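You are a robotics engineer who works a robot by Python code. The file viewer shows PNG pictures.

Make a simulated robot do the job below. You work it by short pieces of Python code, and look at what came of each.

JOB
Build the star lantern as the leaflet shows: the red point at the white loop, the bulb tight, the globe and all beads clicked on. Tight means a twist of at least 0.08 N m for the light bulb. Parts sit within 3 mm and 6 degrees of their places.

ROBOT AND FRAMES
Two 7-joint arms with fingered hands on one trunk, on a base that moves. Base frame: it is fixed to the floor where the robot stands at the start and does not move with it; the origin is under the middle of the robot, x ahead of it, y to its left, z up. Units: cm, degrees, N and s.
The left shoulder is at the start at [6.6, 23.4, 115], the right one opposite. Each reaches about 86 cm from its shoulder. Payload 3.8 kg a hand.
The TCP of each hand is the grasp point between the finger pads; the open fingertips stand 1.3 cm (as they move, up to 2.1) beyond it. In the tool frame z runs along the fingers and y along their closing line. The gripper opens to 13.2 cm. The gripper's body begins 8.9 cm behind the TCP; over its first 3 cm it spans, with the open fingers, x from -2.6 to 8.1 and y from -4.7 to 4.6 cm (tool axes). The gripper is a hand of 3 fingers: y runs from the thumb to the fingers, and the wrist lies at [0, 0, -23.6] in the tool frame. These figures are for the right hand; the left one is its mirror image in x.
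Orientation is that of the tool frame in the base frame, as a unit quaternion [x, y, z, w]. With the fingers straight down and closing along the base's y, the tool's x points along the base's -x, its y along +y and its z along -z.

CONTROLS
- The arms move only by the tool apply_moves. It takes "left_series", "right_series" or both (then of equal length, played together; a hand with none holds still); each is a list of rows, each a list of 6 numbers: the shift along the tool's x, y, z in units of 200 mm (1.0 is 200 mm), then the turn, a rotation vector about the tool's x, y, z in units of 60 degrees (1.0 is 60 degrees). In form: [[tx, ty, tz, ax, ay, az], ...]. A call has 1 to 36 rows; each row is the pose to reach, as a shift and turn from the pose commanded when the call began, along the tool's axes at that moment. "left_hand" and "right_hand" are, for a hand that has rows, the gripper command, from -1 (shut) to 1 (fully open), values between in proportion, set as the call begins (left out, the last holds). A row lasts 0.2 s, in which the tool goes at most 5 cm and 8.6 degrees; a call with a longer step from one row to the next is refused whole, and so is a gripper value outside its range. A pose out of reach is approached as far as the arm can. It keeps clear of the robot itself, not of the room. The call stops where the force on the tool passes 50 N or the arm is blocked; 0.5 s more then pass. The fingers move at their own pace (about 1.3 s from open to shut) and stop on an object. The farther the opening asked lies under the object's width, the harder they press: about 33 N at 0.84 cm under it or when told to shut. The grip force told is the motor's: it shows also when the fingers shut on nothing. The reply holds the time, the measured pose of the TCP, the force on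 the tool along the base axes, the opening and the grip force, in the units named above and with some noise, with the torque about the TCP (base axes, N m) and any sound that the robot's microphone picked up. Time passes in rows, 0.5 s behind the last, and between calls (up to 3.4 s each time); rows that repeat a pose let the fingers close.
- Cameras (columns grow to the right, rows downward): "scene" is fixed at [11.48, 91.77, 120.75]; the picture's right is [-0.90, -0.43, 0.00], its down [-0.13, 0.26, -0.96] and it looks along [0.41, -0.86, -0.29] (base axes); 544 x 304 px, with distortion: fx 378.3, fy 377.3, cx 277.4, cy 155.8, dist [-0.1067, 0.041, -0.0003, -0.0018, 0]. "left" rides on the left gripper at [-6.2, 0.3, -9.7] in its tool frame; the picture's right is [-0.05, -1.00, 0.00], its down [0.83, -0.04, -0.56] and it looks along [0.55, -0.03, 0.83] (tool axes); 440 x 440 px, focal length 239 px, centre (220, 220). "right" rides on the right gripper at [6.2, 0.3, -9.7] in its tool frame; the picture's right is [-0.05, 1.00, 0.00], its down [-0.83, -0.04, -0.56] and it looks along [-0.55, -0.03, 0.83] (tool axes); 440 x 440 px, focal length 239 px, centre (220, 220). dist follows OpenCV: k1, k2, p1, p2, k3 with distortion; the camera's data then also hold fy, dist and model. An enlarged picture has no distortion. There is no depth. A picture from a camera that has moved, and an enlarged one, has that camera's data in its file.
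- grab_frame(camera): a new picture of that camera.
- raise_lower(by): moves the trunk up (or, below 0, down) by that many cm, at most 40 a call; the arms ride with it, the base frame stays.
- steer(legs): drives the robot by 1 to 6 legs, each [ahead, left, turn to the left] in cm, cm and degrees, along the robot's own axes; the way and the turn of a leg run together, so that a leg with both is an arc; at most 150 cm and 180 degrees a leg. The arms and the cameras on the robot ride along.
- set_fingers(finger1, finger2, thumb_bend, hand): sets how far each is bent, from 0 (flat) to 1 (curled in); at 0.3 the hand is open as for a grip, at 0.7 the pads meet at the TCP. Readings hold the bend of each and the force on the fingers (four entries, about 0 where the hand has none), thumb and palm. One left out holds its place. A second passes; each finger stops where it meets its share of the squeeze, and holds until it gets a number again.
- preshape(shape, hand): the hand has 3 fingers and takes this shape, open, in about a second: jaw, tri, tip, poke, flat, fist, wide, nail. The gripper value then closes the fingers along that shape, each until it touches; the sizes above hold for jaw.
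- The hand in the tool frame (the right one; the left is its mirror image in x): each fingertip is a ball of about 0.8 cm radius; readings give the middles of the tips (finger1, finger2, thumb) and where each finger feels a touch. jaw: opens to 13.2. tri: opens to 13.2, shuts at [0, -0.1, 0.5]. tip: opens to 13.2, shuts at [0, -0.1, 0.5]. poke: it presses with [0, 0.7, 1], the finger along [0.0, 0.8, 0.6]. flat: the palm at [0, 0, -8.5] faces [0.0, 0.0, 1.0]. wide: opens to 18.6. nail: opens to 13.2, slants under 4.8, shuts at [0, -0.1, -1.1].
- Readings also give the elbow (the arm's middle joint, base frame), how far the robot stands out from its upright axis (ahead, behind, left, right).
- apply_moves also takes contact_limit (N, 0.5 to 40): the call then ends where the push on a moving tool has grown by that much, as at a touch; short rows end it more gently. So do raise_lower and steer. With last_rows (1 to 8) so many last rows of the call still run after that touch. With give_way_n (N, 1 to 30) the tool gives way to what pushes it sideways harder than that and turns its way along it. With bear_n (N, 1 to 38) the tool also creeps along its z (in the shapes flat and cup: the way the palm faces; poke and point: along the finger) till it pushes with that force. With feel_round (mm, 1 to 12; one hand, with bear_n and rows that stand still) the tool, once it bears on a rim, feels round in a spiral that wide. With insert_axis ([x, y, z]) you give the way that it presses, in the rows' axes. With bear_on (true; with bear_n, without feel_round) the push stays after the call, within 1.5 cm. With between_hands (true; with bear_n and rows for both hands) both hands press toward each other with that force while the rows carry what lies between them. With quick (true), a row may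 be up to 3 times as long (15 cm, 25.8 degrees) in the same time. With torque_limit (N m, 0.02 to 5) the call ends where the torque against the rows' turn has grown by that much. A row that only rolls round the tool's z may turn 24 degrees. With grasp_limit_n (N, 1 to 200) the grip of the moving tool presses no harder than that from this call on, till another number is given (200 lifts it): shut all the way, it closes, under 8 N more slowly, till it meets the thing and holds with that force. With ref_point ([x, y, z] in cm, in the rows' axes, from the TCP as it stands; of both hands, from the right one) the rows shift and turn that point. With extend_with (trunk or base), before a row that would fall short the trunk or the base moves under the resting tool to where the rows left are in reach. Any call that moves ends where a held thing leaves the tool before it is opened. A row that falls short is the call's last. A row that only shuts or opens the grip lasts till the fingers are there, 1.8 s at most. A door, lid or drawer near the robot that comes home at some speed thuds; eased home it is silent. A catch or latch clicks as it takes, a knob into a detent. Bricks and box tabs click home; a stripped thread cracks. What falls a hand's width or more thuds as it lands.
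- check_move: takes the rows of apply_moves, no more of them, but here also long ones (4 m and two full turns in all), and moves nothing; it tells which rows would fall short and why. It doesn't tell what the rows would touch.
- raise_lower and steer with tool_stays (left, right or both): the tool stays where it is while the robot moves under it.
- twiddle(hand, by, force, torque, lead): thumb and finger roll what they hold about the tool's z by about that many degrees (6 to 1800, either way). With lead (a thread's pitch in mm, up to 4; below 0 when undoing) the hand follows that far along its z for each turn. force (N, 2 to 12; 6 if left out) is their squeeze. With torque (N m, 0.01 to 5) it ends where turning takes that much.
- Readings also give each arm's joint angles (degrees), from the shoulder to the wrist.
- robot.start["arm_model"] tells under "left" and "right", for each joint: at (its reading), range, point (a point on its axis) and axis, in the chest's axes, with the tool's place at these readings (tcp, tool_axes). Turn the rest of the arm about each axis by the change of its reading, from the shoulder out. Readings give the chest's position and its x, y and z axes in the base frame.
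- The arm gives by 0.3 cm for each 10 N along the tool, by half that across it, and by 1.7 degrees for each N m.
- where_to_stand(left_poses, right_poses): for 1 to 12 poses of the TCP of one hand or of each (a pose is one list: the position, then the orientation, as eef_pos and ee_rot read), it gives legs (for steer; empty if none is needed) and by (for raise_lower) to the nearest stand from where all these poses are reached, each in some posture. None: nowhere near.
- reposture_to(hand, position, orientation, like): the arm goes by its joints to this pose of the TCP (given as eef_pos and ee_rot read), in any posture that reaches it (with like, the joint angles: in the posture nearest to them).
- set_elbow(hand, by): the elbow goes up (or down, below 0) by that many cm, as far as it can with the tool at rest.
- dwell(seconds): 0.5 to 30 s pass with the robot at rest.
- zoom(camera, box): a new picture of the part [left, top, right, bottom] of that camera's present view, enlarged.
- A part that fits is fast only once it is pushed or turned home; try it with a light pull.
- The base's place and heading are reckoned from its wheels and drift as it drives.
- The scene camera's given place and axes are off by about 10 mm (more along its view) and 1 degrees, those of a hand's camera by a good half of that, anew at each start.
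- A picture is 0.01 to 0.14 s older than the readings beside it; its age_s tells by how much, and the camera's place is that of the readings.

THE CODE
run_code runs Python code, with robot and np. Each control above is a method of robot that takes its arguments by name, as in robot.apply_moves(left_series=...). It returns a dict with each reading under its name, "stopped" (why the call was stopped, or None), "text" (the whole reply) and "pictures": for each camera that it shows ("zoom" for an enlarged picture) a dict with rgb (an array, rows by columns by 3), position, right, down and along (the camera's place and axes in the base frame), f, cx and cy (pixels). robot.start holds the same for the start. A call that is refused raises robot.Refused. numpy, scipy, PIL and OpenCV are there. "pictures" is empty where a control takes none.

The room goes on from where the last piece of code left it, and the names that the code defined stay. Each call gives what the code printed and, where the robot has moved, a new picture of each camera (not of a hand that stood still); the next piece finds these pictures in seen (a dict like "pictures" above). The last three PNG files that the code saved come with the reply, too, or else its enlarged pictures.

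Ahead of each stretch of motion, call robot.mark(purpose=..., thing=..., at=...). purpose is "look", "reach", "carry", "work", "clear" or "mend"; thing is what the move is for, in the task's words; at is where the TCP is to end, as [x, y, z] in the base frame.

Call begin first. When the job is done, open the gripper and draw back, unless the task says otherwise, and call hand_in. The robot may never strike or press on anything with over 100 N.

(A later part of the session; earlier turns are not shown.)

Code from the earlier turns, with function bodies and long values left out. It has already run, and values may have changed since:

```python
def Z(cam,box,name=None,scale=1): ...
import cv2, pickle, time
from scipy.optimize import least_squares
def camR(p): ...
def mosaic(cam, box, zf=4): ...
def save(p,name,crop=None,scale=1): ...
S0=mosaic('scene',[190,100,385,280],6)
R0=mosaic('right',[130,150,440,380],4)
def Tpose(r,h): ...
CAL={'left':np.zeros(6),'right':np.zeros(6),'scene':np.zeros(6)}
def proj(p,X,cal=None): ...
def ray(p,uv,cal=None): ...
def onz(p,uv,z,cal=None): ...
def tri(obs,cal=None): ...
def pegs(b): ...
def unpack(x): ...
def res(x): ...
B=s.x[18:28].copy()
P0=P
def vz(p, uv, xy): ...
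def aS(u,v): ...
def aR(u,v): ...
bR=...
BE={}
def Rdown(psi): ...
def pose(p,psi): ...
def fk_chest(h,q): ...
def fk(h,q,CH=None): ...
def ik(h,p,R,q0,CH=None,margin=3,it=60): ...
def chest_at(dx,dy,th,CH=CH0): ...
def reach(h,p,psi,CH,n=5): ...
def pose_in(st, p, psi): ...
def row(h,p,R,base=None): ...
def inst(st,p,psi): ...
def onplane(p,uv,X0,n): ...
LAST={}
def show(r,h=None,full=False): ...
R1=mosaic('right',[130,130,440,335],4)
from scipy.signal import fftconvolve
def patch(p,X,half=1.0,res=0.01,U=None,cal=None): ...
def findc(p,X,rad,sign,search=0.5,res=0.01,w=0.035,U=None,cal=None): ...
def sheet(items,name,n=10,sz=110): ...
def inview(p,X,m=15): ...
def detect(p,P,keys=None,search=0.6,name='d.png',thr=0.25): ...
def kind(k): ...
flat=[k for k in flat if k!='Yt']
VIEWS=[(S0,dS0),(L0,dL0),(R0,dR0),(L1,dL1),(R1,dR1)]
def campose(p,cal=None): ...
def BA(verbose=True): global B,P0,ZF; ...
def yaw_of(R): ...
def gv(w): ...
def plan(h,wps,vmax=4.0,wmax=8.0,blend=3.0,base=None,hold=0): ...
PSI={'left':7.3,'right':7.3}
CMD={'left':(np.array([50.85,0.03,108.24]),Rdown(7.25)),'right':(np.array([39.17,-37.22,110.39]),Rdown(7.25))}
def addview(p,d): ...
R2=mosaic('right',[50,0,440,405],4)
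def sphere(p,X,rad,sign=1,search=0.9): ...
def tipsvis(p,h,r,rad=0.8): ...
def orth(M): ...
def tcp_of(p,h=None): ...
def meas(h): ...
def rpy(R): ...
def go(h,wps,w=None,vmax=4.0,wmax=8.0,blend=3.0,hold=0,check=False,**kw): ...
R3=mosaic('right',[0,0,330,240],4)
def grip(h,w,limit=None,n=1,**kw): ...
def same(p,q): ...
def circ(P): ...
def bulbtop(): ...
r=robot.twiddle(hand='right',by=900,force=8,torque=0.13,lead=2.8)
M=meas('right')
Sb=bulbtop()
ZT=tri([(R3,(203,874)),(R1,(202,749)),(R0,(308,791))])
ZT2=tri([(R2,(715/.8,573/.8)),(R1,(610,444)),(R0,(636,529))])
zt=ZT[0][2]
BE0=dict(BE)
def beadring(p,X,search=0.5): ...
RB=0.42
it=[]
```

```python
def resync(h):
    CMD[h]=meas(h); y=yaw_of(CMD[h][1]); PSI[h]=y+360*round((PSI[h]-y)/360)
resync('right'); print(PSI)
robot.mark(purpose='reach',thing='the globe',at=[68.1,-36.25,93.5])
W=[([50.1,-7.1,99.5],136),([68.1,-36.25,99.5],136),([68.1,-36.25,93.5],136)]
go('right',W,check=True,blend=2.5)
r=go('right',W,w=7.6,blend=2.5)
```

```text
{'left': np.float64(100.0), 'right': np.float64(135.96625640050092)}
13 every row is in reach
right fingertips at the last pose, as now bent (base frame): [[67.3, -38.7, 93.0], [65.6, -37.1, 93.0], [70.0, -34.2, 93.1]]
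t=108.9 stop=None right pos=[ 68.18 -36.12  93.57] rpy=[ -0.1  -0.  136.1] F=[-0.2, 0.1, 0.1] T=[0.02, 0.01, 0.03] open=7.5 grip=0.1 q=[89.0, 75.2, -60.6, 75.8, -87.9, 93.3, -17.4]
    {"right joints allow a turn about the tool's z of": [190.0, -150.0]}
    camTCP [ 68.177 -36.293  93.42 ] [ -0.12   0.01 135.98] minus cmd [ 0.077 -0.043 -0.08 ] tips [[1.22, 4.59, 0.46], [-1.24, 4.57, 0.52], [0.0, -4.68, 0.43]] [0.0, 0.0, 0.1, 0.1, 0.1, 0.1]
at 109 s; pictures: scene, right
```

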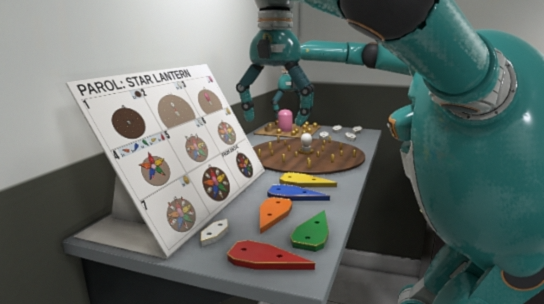

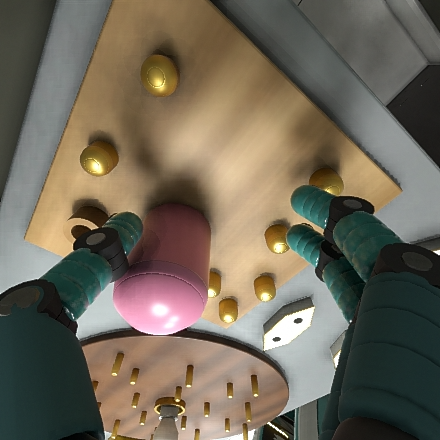

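```python
print(r['text'])
Sb=mosaic('scene',[245,85,335,150],6); save(Sb,'b.png',scale=2)
R5=mosaic('right',[0,30,420,440],3); save(R5,'a.png')
```

```text
t: 108.9
left_eef_pos: [41.62, 30.25, 106.88]
left_ee_rot: [0.765, -0.644, 0.0, -0.002]
left_contact_force: [0.1, 0.6, -0.6]
left_torque: [0.0, 0.01, 0.03]
left_opening: 7.85
left_grasp_force: 0.0
left_shape: jaw
left_bend: [0.46, 0.46, 0.47]
left_finger forces: [0.1, 0.0, 0.0, 0.0, 0.1, 0.0]
left_fingertips: [[-1.21, 4.74, 0.47], [1.2, 4.62, 0.52], [0.0, -4.86, 0.34]]
left_joint angles: [116.5, 94.9, -71.3, 120.3, -64.5, 98.6, 56.8]
left_elbow: [19.56, 49.64, 124.74]
right_eef_pos: [68.18, -36.12, 93.57]
right_ee_rot: [0.928, -0.374, 0.0, -0.001]
right_contact_force: [-0.2, 0.1, 0.1]
right_torque: [0.02, 0.01, 0.03]
right_opening: 7.5
right_grasp_force: 0.1
right_shape: tip
right_bend: [0.47, 0.47, 0.48]
right_finger forces: [0.0, 0.0, 0.1, 0.1, 0.1, 0.1]
right_fingertips: [[1.22, 4.59, 0.46], [-1.24, 4.57, 0.52], [0.0, -4.68, 0.43]]
right_joint angles: [89.0, 75.2, -60.6, 75.8, -87.9, 93.3, -17.4]
right_elbow: [40.73, -48.01, 115.6]
right joints allow a turn about the tool's z of: [190.0, -150.0]
trunk travel left (down, up): [-42.9, 5.2]
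robot x, y, heading: [7.16, -3.41, 7.2]
stands out: [63.1, 28.0, 58.6, 54.5]
chest position: [9.23, -3.15, 113.01]
chest axes: [[0.9343, 0.1192, -0.3361], [-0.1266, 0.992, 0.0], [0.3334, 0.0425, 0.9418]]
at 109 s; pictures: b.png, a.png
```

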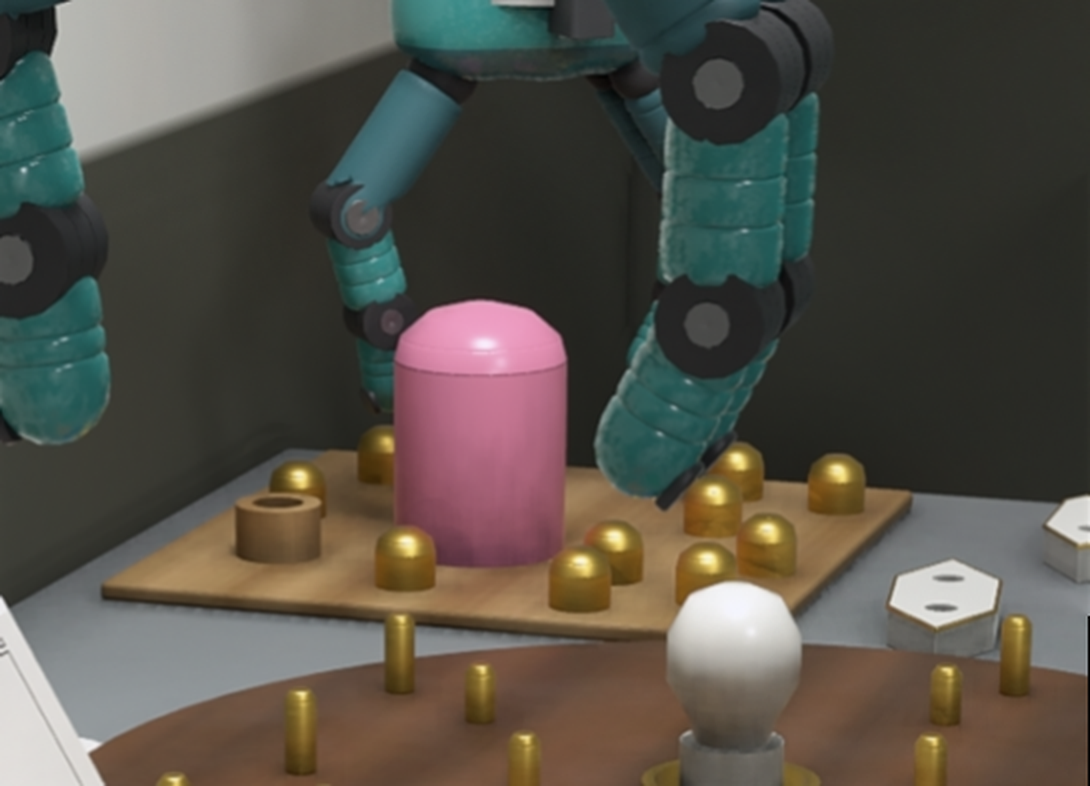

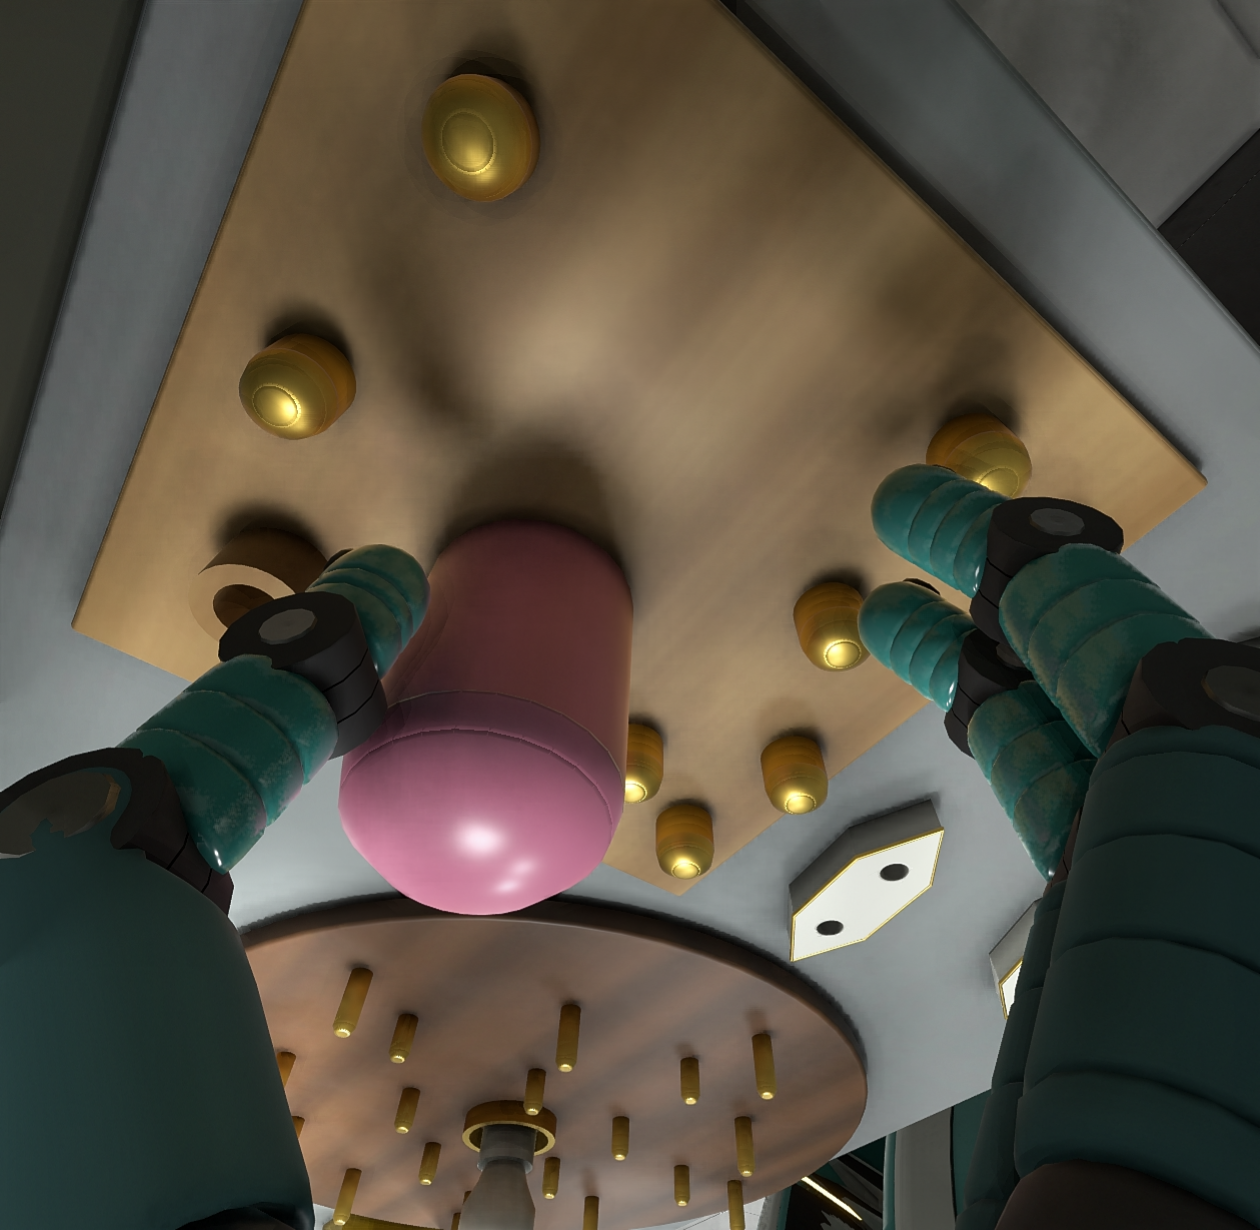

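```python
print('bottom',circ(onz(R5,[(437,556),(460,535),(490,523),(520,520),(560,526),(595,546),(620,573),(632,600)],88.25)))
print('seam',circ(onz(R5,[(385,708),(420,695),(465,691),(510,697),(560,720),(600,752),(622,785)],94.2)))
print('scene',onplane(Sb,np.array([(395,460),(567,460),(481,460)])/2,np.array([67.5,-31.5,0]),np.array([0.4,-0.917,0])))
print('check rays',onz(R5,[(894,872),(829,927)],ZF),P0['Da'],P0['Db'])
rows,end,ps=plan('right',W,blend=2.5,base=(np.array([50.109,-7.142,93.184]),Rdown(136)))
print(np.array([np.array([50.109,-7.142,93.184])+Rdown(136)@np.array(x[:3])*20 for x in rows]))
```

```text
bottom (array([ 67.822, -31.278]), np.float64(2.6322575517840843))
seam (array([ 67.9  , -31.347]), np.float64(2.619584034059221))
scene [[ 70.1   -30.366  91.02 ]
 [ 65.331 -32.446  91.057]
 [ 67.714 -31.407  91.039]]
check rays [[ 52.994 -31.442  88.88 ]
 [ 52.081 -27.992  88.88 ]] [ 52.86  -31.486  88.88 ] [ 51.882 -28.015  88.88 ]
[[ 50.107  -7.132  94.738]
 [ 50.208  -7.28   98.212]
 [ 51.977 -10.139  99.5  ]
 [ 54.018 -13.445  99.5  ]
 [ 56.059 -16.75   99.5  ]
 [ 58.1   -20.056  99.5  ]
 [ 60.141 -23.362  99.5  ]
 [ 62.183 -26.667  99.5  ]
 [ 64.224 -29.973  99.5  ]
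 [ 66.265 -33.278  99.5  ]
 [ 68.008 -36.1    98.143]
 [ 68.1   -36.25   94.86 ]
 [ 68.1   -36.25   93.5  ]]
at 109 s; pictures: none, as the robot has not moved
```

```python
G=np.array([67.85,-31.3,93.5])
robot.mark(purpose='mend',thing='the globe',at=[float(v) for v in G])
Rt=Rdown(136); mid=G+3.6*Rt[:,0]
r=go('right',[(mid,136),(G+[-0.05,0.04,0],136)],vmax=0.7,blend=1.5)
Rq=mosaic('right',[120,110,320,330],3); save(Rq,'a.png')
```

```text
t=111.3 stop=None right pos=[ 67.81 -31.14  93.45] rpy=[ -0.1   0.1 136.1] F=[0.4, -0.9, -0.4] T=[-0.02, 0.03, 0.0] open=7.5 grip=0.0 q=[90.6, 71.5, -60.7, 79.4, -88.8, 94.0, -10.1]
    {"right joints allow a turn about the tool's z of": [180.0, -160.0]}
    camTCP [ 67.879 -31.305  93.583] [ -0.14   0.07 136.08] minus cmd [ 0.079 -0.045  0.083] tips [[1.22, 4.59, 0.46], [-1.24, 4.57, 0.52], [0.0, -4.68, 0.43]] [0.0, 0.1, 0.0, 0.1, 0.0, 0.1]
at 111 s; pictures: scene, right, a.png
```

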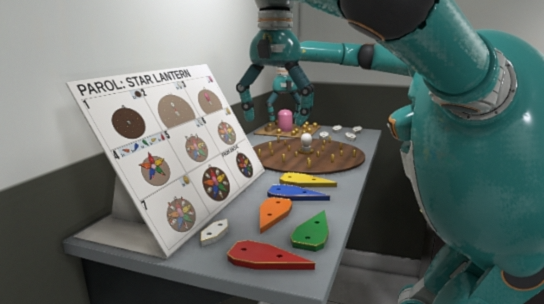

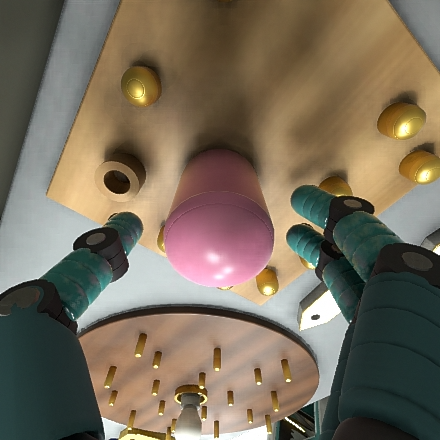

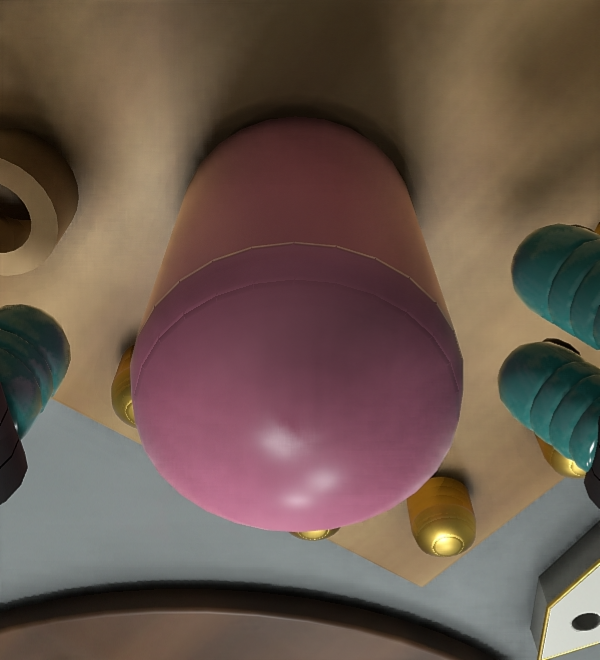

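```python
robot.mark(purpose='reach',thing='the globe',at=[67.85,-31.3,93.5])
r=grip('right',0,limit=20,n=3); print(r['right_touch'] if 'right_touch' in r else None)
if r['right_opening']>4.5:
    robot.mark(purpose='carry',thing='the globe',at=[50.0,-7.0,94.0])
    r=go('right',[([67.8,-31.26,101.5],136),([50.0,-6.98,101.5],136)],vmax=3.0,blend=3.5)
    Sb=mosaic('scene',[265,100,355,158],6); save(Sb,'b.png',scale=2)
    R6=mosaic('right',[0,0,440,400],3); save(R6,'a.png')
```

```text
t=113.2 stop=None right pos=[ 67.82 -31.12  93.43] rpy=[ -0.1   0.1 136.1] F=[-0.4, 0.1, 0.5] T=[-0.03, 0.0, 0.03] open=4.4 grip=20.0 q=[90.6, 71.4, -60.7, 79.3, -88.8, 94.0, -10.1]
    {"right joints allow a turn about the tool's z of": [180.0, -160.0]}
    camTCP [ 67.888 -31.294  93.568] [ -0.12   0.02 136.11] tips [[1.18, 3.06, 0.52], [-1.19, 3.07, 0.48], [-0.07, -2.97, 0.37]] [9.3, 8.8, 0.0, 0.1, 18.0, 0.1]
[[1.12, 2.6, 0.6], [-0.93, 2.45, 0.53], [0.01, -2.31, 0.4]]
at 113 s; pictures: scene, right
```

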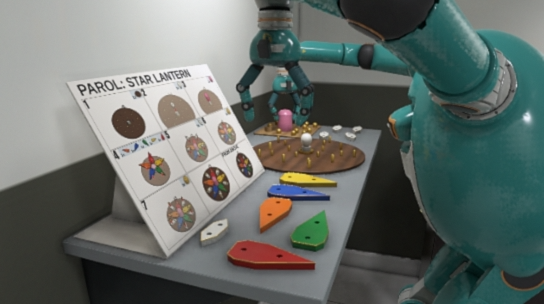

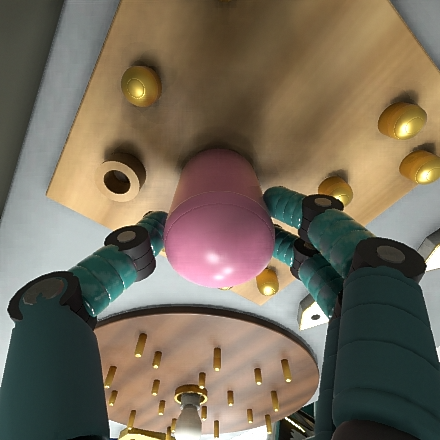

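```python
robot.mark(purpose='carry',thing='the globe',at=[50.2,-6.8,94.0])
r=go('right',[([67.8,-31.26,101.3],136),([50.15,-6.78,101.3],136)],vmax=3.0,blend=3.0)
Sb=mosaic('scene',[265,100,355,158],6); save(Sb,'b.png',scale=2)
R6=mosaic('right',[0,0,440,400],3); save(R6,'a.png')
```

```text
t=116.4 stop=None right pos=[ 50.13  -6.6  101.45] rpy=[ -0.    0.1 136.1] F=[-0.9, -0.2, 0.2] T=[0.03, -0.02, 0.0] open=4.37 grip=20.3 q=[105.9, 53.2, -59.8, 111.0, -78.9, 101.3, 44.1]
    {"right joints allow a turn about the tool's z of": [130.0, -210.0]}
    camTCP [ 50.1    -6.867 101.457] [ -0.08   0.13 136.06] minus cmd [-0.05  -0.087  0.157] tips [[1.18, 3.06, 0.52], [-1.19, 3.07, 0.48], [-0.07, -2.97, 0.37]] [9.5, 9.3, 0.0, 0.1, 18.5, 0.1]
at 116 s; pictures: scene, right, b.png, a.png
```

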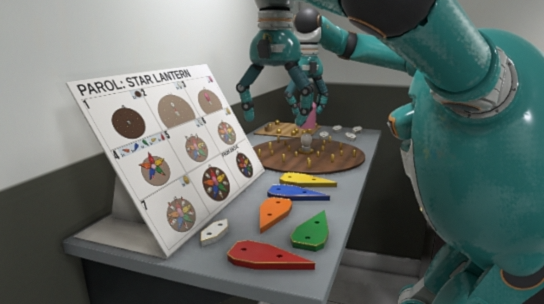

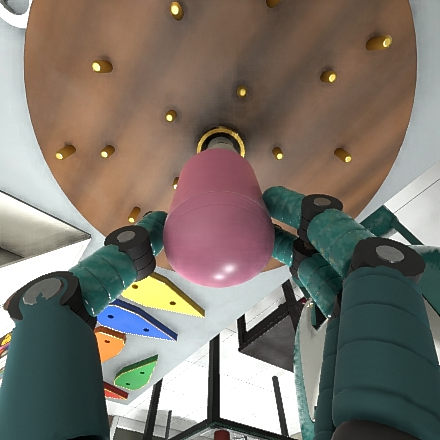

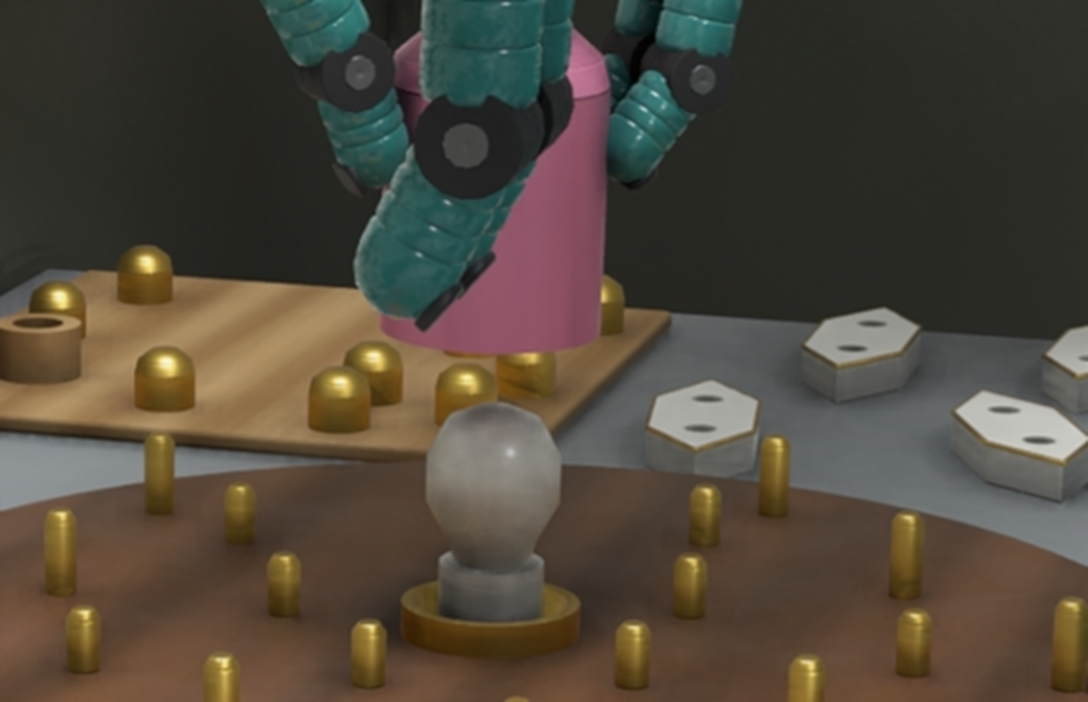

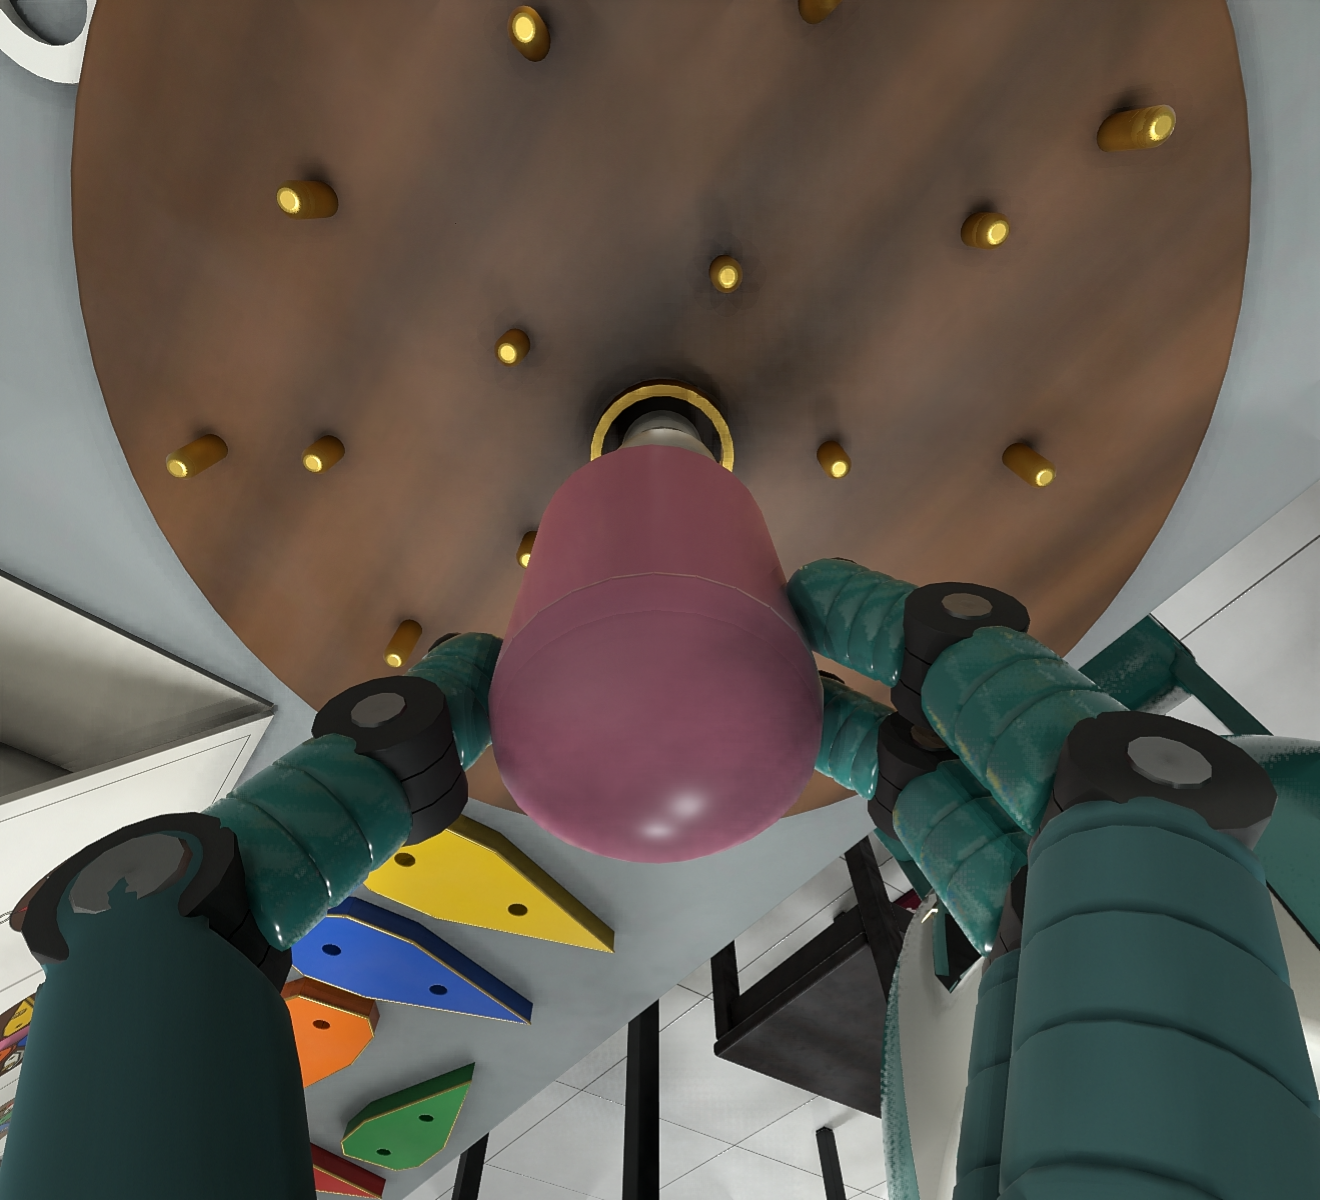

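```python
def boardfit(p,keys=None,search=0.45,name='c.png',thr=0.33,verbose=True):
    P=pegs(B); keys=keys or [k for k in P if k!='sock']
    d=detect(p,P,keys=keys,search=search,name=name,thr=thr); ks=list(d)
    def model(x,ks):
        b=B.copy(); b[0]+=x[0]; b[1]+=x[1]; b[2]+=x[2]; b[3:5]+=x[3]; Q=pegs(b); return np.array([Q[k] for k in ks]),b
    def res(x,ks):
        X,b=model(x,ks); return np.r_[np.concatenate([(onz(p,d[k],X[i,2])[0]-X[i])[:2] for i,k in enumerate(ks)])/0.02,x[3]/0.1,x[2]/1.0]
    s=least_squares(res,np.zeros(4),args=(ks,),loss='cauchy'); e=np.linalg.norm(s.fun[:-2].reshape(-1,2),axis=1)*0.02
    ks=[k for k,v in zip(ks,e) if v<0.08]; s=least_squares(res,s.x,args=(ks,),loss='soft_l1')
    if verbose: print('board',s.x,'n',len(ks),ks,'rms',(np.sqrt(np.mean(s.fun[:-2]**2))*0.02).round(3))
    return model(s.x,ks)[1],{k:d[k] for k in ks}
b6,d6=boardfit(R6); print(b6)
def circr(P,r):
    P=np.array(P)[:,:2]; c=circ(P)[0]; return least_squares(lambda c:np.linalg.norm(P-c,axis=1)-r,c).x
e=onz(R6,[(548,509),(565,481),(590,461),(622,448),(655,445),(690,450),(720,464),(745,488),(761,516)],96.14); print('bottom',circ(e),circr(e,2.61))
e=onz(R6,[(507,637),(537,607),(572,587),(612,575),(655,573),(695,578),(735,592),(772,612)],102.09); print('seam',circ(e),circr(e,2.61))
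print('scene',onplane(Sb,np.array([(381,325),(602,325),(491.5,325),(491,620)])/2,np.array([50,-7.03,0]),np.array([0.36,-0.933,0])))
```

```text
board [ 0.018 -0.161 -0.104  0.103] n 12 ['0i', '0o', '1i', '1o', '2i', '2o', '6i', '6o', '7i', '7o', '8i', '9i'] rms 0.006
[50.048 -7.173  6.687 90.225 90.818  5.21  11.021 10.223 13.826 90.482]
bottom (array([50.104, -6.869]), np.float64(2.5685446440280635)) [50.071 -6.831]
seam (array([50.041, -6.797]), np.float64(2.636144483086225)) [50.064 -6.816]
scene [[52.509 -6.062 96.252]
 [47.644 -7.939 96.341]
 [50.072 -7.002 96.296]
 [49.936 -7.055 89.024]]
at 116 s; pictures: c.png
```

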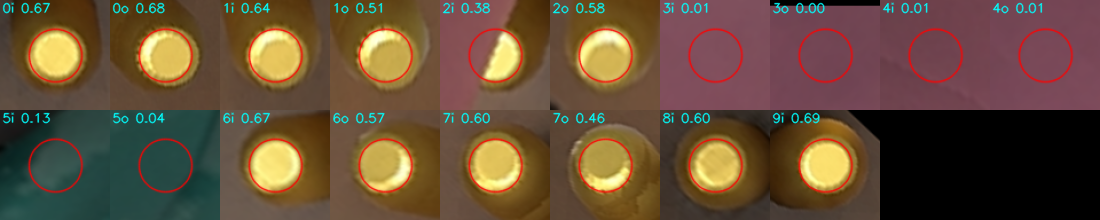

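```python
r=go('right',[([50.13,-7.12,100.7],136),([50.13,-7.12,93.9],136)],vmax=0.5,blend=0.3,contact_limit=3)
Sb=mosaic('scene',[265,115,355,165],6); save(Sb,'b.png',scale=2)
Rq=mosaic('right',[165,110,275,220],4); save(Rq,'a.png',scale=1.5)
```

```text
t=120.1 stop=None right pos=[50.02 -6.94 93.98] rpy=[ -0.1   0.1 136.1] F=[0.3, 0.0, 1.1] T=[0.01, 0.03, 0.04] open=4.37 grip=19.7 q=[98.1, 52.9, -63.7, 114.4, -87.4, 95.5, 44.1]
    {"right joints allow a turn about the tool's z of": [130.0, -210.0]}
    camTCP [50.054 -7.138 93.933] [ -0.2   -0.02 136.09] minus cmd [-0.076 -0.018  0.033] tips [[1.18, 3.06, 0.52], [-1.19, 3.07, 0.48], [-0.07, -2.97, 0.37]] [9.5, 9.3, 0.0, 0.0, 19.0, 0.0]
at 120 s; pictures: scene, right, b.png, a.png
```

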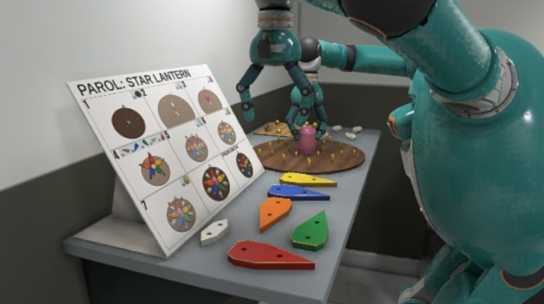

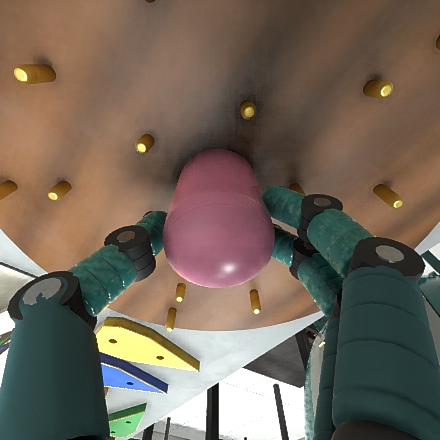

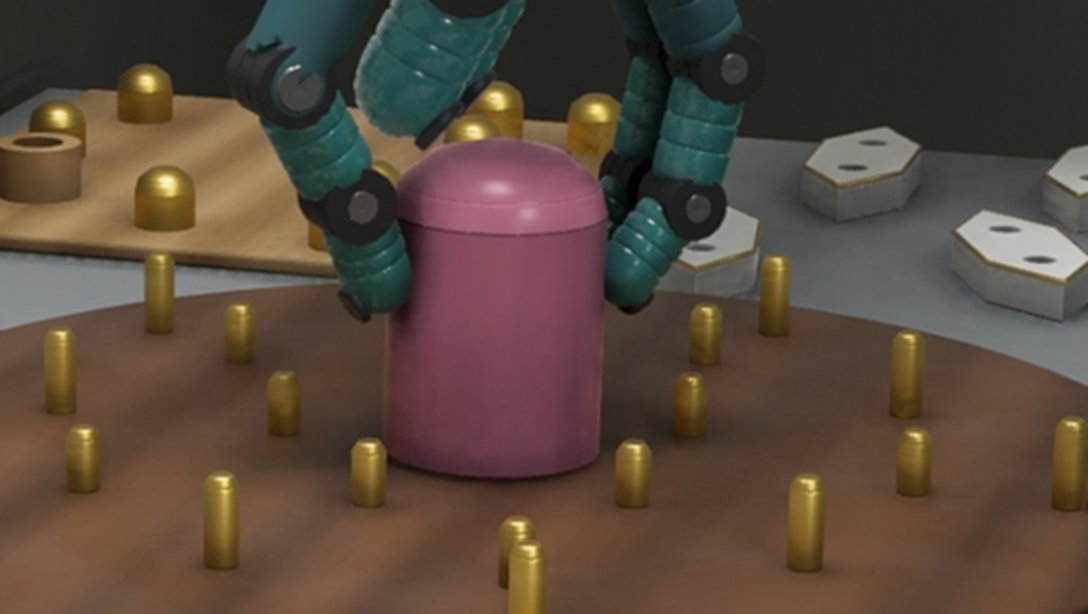

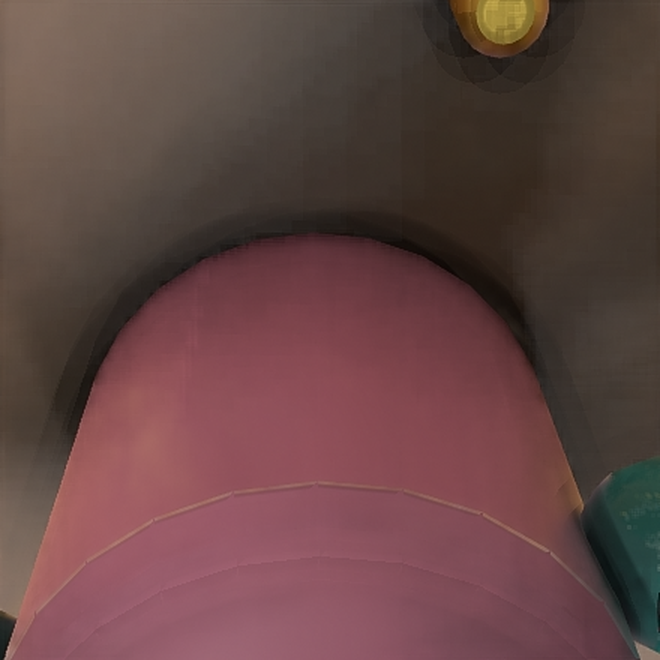

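```python
robot.mark(purpose='work',thing='the globe',at=[50.1,-7.1,93.7])
r=go('right',[([50.13,-7.12,93.1],136)],vmax=0.1,contact_limit=16); print(r['text'][-600:])
Sb=mosaic('scene',[265,115,355,165],6); save(Sb,'b.png',scale=2)
```

```text
t=122.2 stop=None right pos=[50.03 -6.88 93.7 ] rpy=[ -0.1   0.1 136.1] F=[-1.8, 0.3, 13.1] T=[-0.07, 0.02, -0.01] open=4.41 grip=20.1 q=[97.9, 52.7, -63.9, 114.2, -87.8, 95.4, 44.0]
    {"right joints allow a turn about the tool's z of": [130.0, -210.0], 'heard': 'snap'}
    camTCP [50.146 -7.066 93.729] [ -0.28   0.02 136.  ] minus cmd [0.016 0.054 0.629] tips [[1.14, 2.93, 0.49], [-1.19, 2.88, 0.54], [-0.05, -3.05, 0.39]] [10.4, 11.3, 0.0, 0.1, 20.7, 0.1]
.1, 20.7, 0.1]
right_fingertips: [[1.14, 2.93, 0.49], [-1.19, 2.88, 0.54], [-0.05, -3.05, 0.39]]
right_touch: [[1.06, 2.47, 0.5], [-0.95, 2.5, 0.52], [0.1, -2.43, 0.41]]
right_joint angles: [97.9, 52.7, -63.9, 114.2, -87.8, 95.4, 44.0]
right_elbow: [47.03, -36.65, 114.45]
right joints allow a turn about the tool's z of: [130.0, -210.0]
trunk travel left (down, up): [-42.9, 5.2]
robot x, y, heading: [7.15, -3.41, 7.2]
stands out: [48.3, 28.0, 58.6, 44.1]
chest position: [9.05, -3.19, 113.41]
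chest axes: [[0.9373, 0.1195, -0.3275], [-0.1265, 0.992, -0.0002], [0.3248, 0.0416, 0.9449]]
heard: snap
at 122 s; pictures: scene, b.png
```

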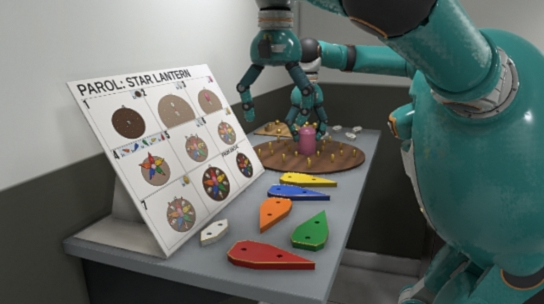

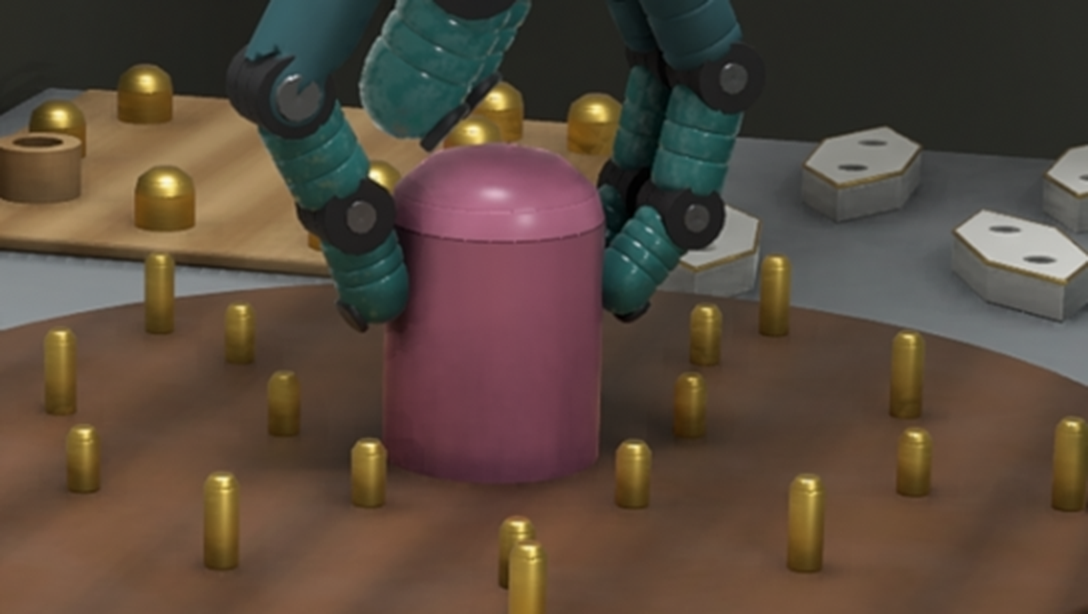

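```python
r=go('right',[([50.13,-7.1,93.97],136)],vmax=0.4,hold=3); print(r.get('right_mean force'))
Sb2=mosaic('scene',[265,115,355,165],6); save(Sb2,'b.png',scale=2)
```

```text
t=123.7 stop=None right pos=[50.02 -6.94 93.83] rpy=[ -0.1   0.1 136.1] F=[-0.7, 2.3, -4.3] T=[-0.04, 0.01, 0.01] open=4.37 grip=19.5 q=[98.0, 52.9, -63.7, 114.5, -87.5, 95.5, 44.1]
    {"right joints allow a turn about the tool's z of": [130.0, -210.0]}
    camTCP [50.035 -7.135 93.89 ] [ -0.18   0.01 136.1 ] minus cmd [-0.095 -0.035 -0.08 ] tips [[1.14, 2.93, 0.49], [-1.19, 2.88, 0.54], [-0.05, -3.05, 0.39]] [9.1, 9.1, 0.0, 0.1, 18.5, 0.0]
[-1.02, 1.75, -3.05]
at 124 s; pictures: scene, b.png
```

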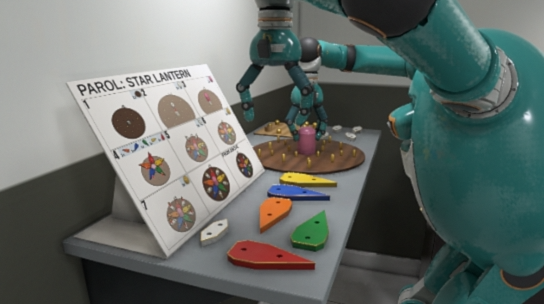

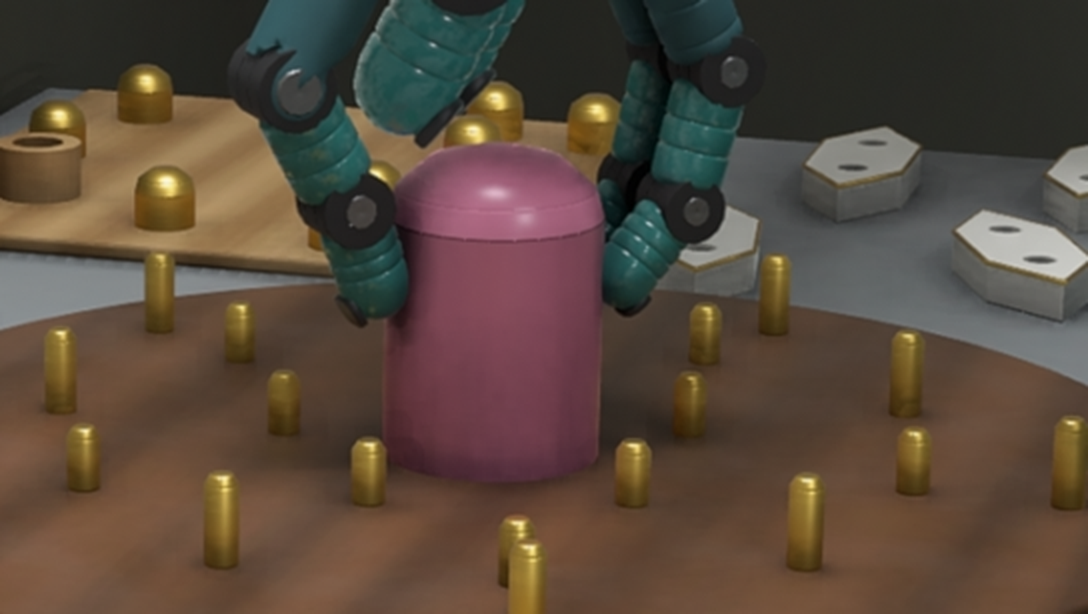

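```python
Sx=mosaic('scene',[230,85,335,160],6)
def tipsvis2(p,h,r,rad=0.8):
    P,R=meas(h); it=[]
    for t in r[h+'_fingertips']:
        X=P+R@np.array(t); C,_=campose(p); d=(X-C)/np.linalg.norm(X-C); u=np.cross(d,[0,0,1.]); u/=np.linalg.norm(u); v=np.cross(d,u)
        im,g=patch(p,X,1.8,0.01,np.c_[u,v]); cv2.circle(im,(180,180),int(rad*100),(255,0,0),1,cv2.LINE_AA); it.append((str(t),im))
    return it
sheet(tipsvis2(Sx,'right',LAST)+tipsvis2(Sx,'left',LAST),'a.png',3,360)
```

```text
at 124 s; pictures: a.png
```

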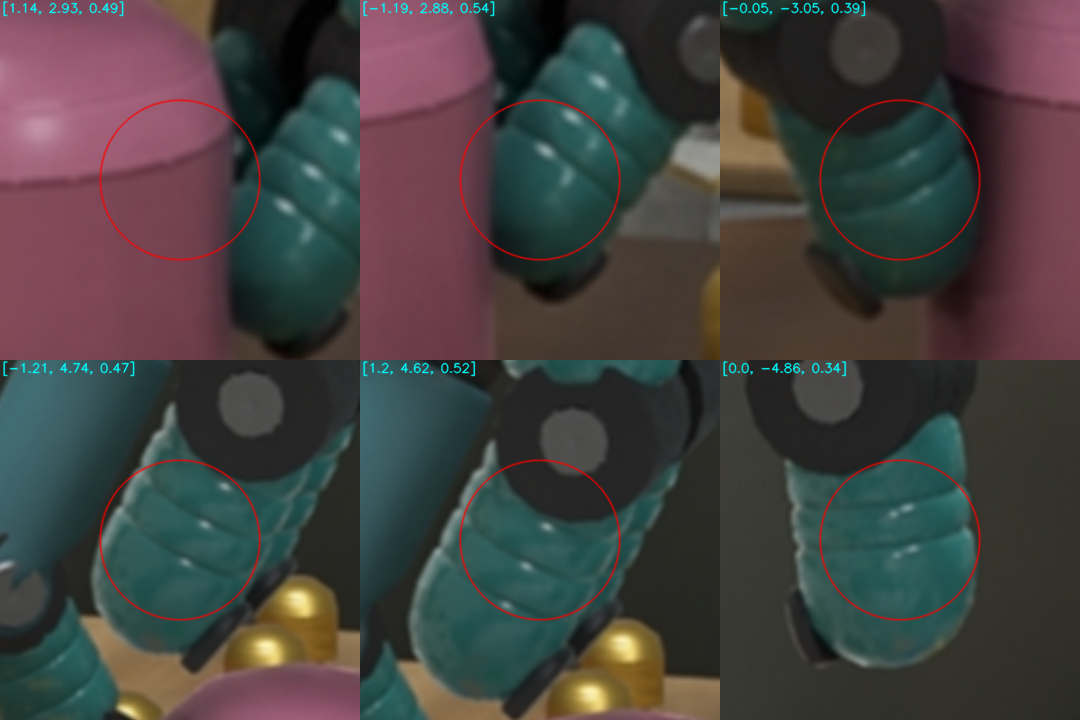

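```python
ZF_PRIOR=89.26
def BA(verbose=True):
    global P0,B,ZF
    hv=[p['id'] for p,d in VIEWS if p['cam']!='scene']; nf=len(flat)
    def unpack(x):
        cal={'left':x[0:6],'right':x[6:12],'scene':x[12:18],'drift':x[29:32]}; P=pegs(x[18:28])
        for i,k in enumerate(flat): P[k]=np.r_[x[32+2*i:34+2*i],x[28]]
        for i,k in enumerate(hv): cal[k]=x[32+2*nf+6*i:38+2*nf+6*i]
        return cal,P
    def res(x):
        cal,P=unpack(x); r=[]
        for p,d in VIEWS:
            ks=[k for k in d if k in P]; X=np.array([P[k] for k in ks])
            sg=np.array([0.025 if k[0].isdigit() else 0.012 for k in ks])*p['f']/np.linalg.norm(X-p['position'],axis=1)+0.3
            r.append(((proj(p,X,cal)-np.array([d[k] for k in ks]))/sg[:,None]).ravel())
        r+= [x[0:3]/0.5,x[3:6]/0.009,x[6:9]/0.5,x[9:12]/0.009,x[12:15]/1.5,x[15:18]/0.012,x[29:32]/[0.5,0.5,0.01],[(x[28]-ZF_PRIOR)/0.01]]
        for k in hv: r.append(cal[k]/[.05,.05,.05,.0012,.0012,.0012])
        return np.concatenate(r)
    x0=np.r_[CAL['left'],CAL['right'],CAL['scene'],B,P0['Yi'][2],CAL.get('drift',np.zeros(3)),np.concatenate([P0[k][:2] for k in flat]),np.concatenate([CAL.get(k,np.zeros(6)) for k in hv])]
    s=least_squares(res,x0,loss='soft_l1',x_scale='jac'); cal,P=unpack(s.x); CAL.update(cal); P0=P; B=s.x[18:28].copy(); ZF=s.x[28]
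    if verbose:
        sd=np.sqrt(np.diag(np.linalg.inv(s.jac.T@s.jac)))
        print('rms',np.sqrt(np.mean(s.fun**2)).round(2))
        for i,k in enumerate(('left','right','scene')): print(k,cal[k][:3],np.degrees(cal[k][3:]),'sd',sd[6*i:6*i+3],np.degrees(sd[6*i+3:6*i+6]))
        print('drift',cal['drift'],'B',B,'zf',ZF.round(3))
BA()
def part(n):
    a,b=(P0[n+'i'],P0[n+'o']) if n+'i' in P0 and len(n)==1 else (P0[n[0]+'a'],P0[n[0]+'b'])
    u=(b-a)/np.linalg.norm(b-a); return a,b,u,np.degrees(np.arctan2(u[1],u[0]))
for n in ['O','B','G','Y','R','Ar','Br','Cr','Dr','Er']: a,b,u,az=part(n); print(n,a,b,np.linalg.norm(b-a).round(3),az.round(1))
robot.mark(purpose='clear',thing='the globe',at=[50.1,-7.1,100])
r=grip('right',6.6)
a,b,u,az=part('Cr'); c=(a+b)/2
robot.mark(purpose='reach',thing='a white ray',at=[float(c[0]),float(c[1]),97])
r=go('right',[([50.1,-7.1,101],136),([50.7,-22,101],118),([c[0],c[1],97],az)],vmax=3.0,blend=1.5)
```

```text
rms 0.45
left [ 0.554  0.168 -0.628] [-0.433 -0.29   0.203] sd [0.082 0.056 0.091] [0.069 0.088 0.104]
right [ 0.102 -0.482 -0.514] [ 0.62   0.398 -0.054] sd [0.072 0.061 0.073] [0.053 0.089 0.104]
scene [-0.479  0.109  1.926] [0.021 0.272 0.13 ] sd [0.248 0.062 0.225] [0.032 0.124 0.066]
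drift [-0.128  0.187  0.004] B [50.03  -7.017  6.775 90.502 91.095  5.21  11.02  10.223 13.826 90.862] zf 89.26
O [41.981 28.346 89.26 ] [40.973 34.081 89.26 ] 5.823 100.0
B [44.909 22.073 89.26 ] [39.14  21.293 89.26 ] 5.821 -172.3
G [31.501 39.082 89.26 ] [32.005 33.283 89.26 ] 5.821 -85.0
Y [45.825 13.981 89.26 ] [40.045 13.295 89.26 ] 5.82 -173.2
R [39.06  46.724 89.26 ] [33.279 46.067 89.26 ] 5.818 -173.5
Ar [ 44.198 -45.     89.26 ] [ 44.019 -41.393  89.26 ] 3.612 92.8
Br [ 44.697 -33.87   89.26 ] [ 42.847 -30.771  89.26 ] 3.61 120.8
Cr [ 51.459 -43.178  89.26 ] [ 51.008 -39.596  89.26 ] 3.61 97.2
Dr [ 52.854 -31.489  89.26 ] [ 51.876 -28.019  89.26 ] 3.606 105.7
Er [46.971 41.38  89.26 ] [46.76  45.002 89.26 ] 3.629 93.3
t=125.1 stop=None right pos=[50.   -7.09 94.02] rpy=[ -0.1   0.1 136.1] F=[0.3, 0.0, -0.6] T=[0.0, -0.01, -0.02] open=6.56 grip=0.1 q=[98.1, 52.9, -63.7, 114.4, -87.4, 95.6, 44.1]
    {"right joints allow a turn about the tool's z of": [130.0, -210.0]}
    camTCP [50.066 -7.28  93.931] [ -0.19  -0.   136.09] tips [[1.23, 4.15, 0.54], [-1.13, 4.15, 0.49], [-0.08, -4.25, 0.4]] [0.0, 0.1, 0.0, 0.0, 0.1, 0.0]
t=128.7 stop=None right pos=[ 51.34 -41.42  96.93] rpy=[ 0.1 -0.3 97.3] F=[-0.2, 1.0, 0.7] T=[0.0, 0.01, -0.01] open=6.57 grip=0.0 q=[75.7, 108.7, -55.8, 113.7, -73.7, 83.6, 27.2]
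    {"right joints allow a turn about the tool's z of": [140.0, -200.0]}
    camTCP [ 51.361 -41.405  96.992] [ 0.02 -0.48 97.32] minus cmd [ 0.128 -0.019 -0.008] tips [[1.23, 4.15, 0.54], [-1.13, 4.15, 0.49], [-0.08, -4.25, 0.4]] [0.1, 0.0, 0.0, 0.0, 0.0, 0.0]
at 129 s; pictures: scene, right
```

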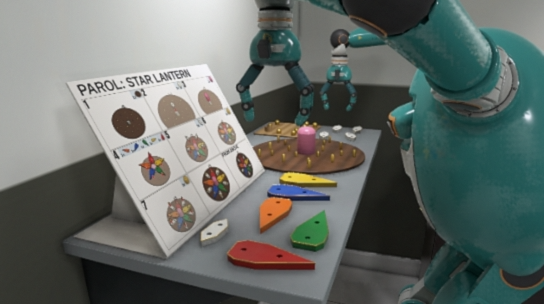

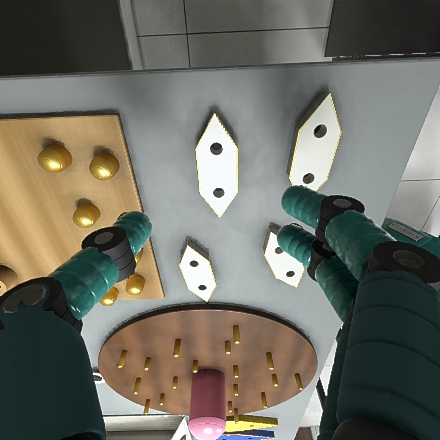

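```python
R7=mosaic('right',[20,70,350,420],3)
dR7=detect(R7,P0,keys=['Aa','Ab','Ba','Bb','Ca','Cb','Da','Db'],name='c.png',search=0.5)
for k in dR7: print(k,(onz(R7,dR7[k],P0[k][2])[0]-P0[k])[:2],end='; ')
a,b,u,az=part('O'); g=a+1.55*u
robot.mark(purpose='reach',thing='the orange point',at=[float(g[0]),float(g[1]),89.5])
r=go('left',[([g[0],g[1],92.0],az)],vmax=3.0,w=7.2)
L3=mosaic('left',[100,0,340,330],3); save(L3,'a.png')
dL3=detect(L3,P0,keys=['Oi','Oo','Bi','Bo','Yi','Yo'],name='b.png',search=0.5)
for k in dL3: print(k,(onz(L3,dL3[k],P0[k][2])[0]-P0[k])[:2],end='; ')
```

```text
Aa [0.1  0.15]; Ab [0.08 0.16]; Ba [0.08 0.15]; Bb [0.09 0.17]; Ca [0.11 0.16]; Cb [0.11 0.17]; Da [0.11 0.18]; Db [0.11 0.2 ]; t=130.4 stop=None left pos=[41.55 29.81 92.  ] rpy=[-0.1 -0.1 99.8] F=[0.3, 0.1, 0.5] T=[-0.01, 0.01, -0.01] open=7.18 grip=0.1 q=[97.5, 91.9, -78.6, 128.4, -83.0, 78.7, 60.8]
    {"left joints allow a turn about the tool's z of": [230.0, -110.0]}
    camTCP [41.623 29.708 91.945] [-0.03 -0.05 99.84] minus cmd [-0.089 -0.165 -0.055] tips [[-1.18, 4.4, 0.54], [1.19, 4.3, 0.58], [-0.1, -4.53, 0.36]] [0.1, 0.0, 0.0, 0.0, 0.1, 0.0]
Oi [-0.08 -0.05]; Oo [-0.07 -0.07]; Bi [-0.08 -0.08]; Bo [-0.08 -0.09];
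at 130 s; pictures: scene, left, c.png, a.png, b.png
```

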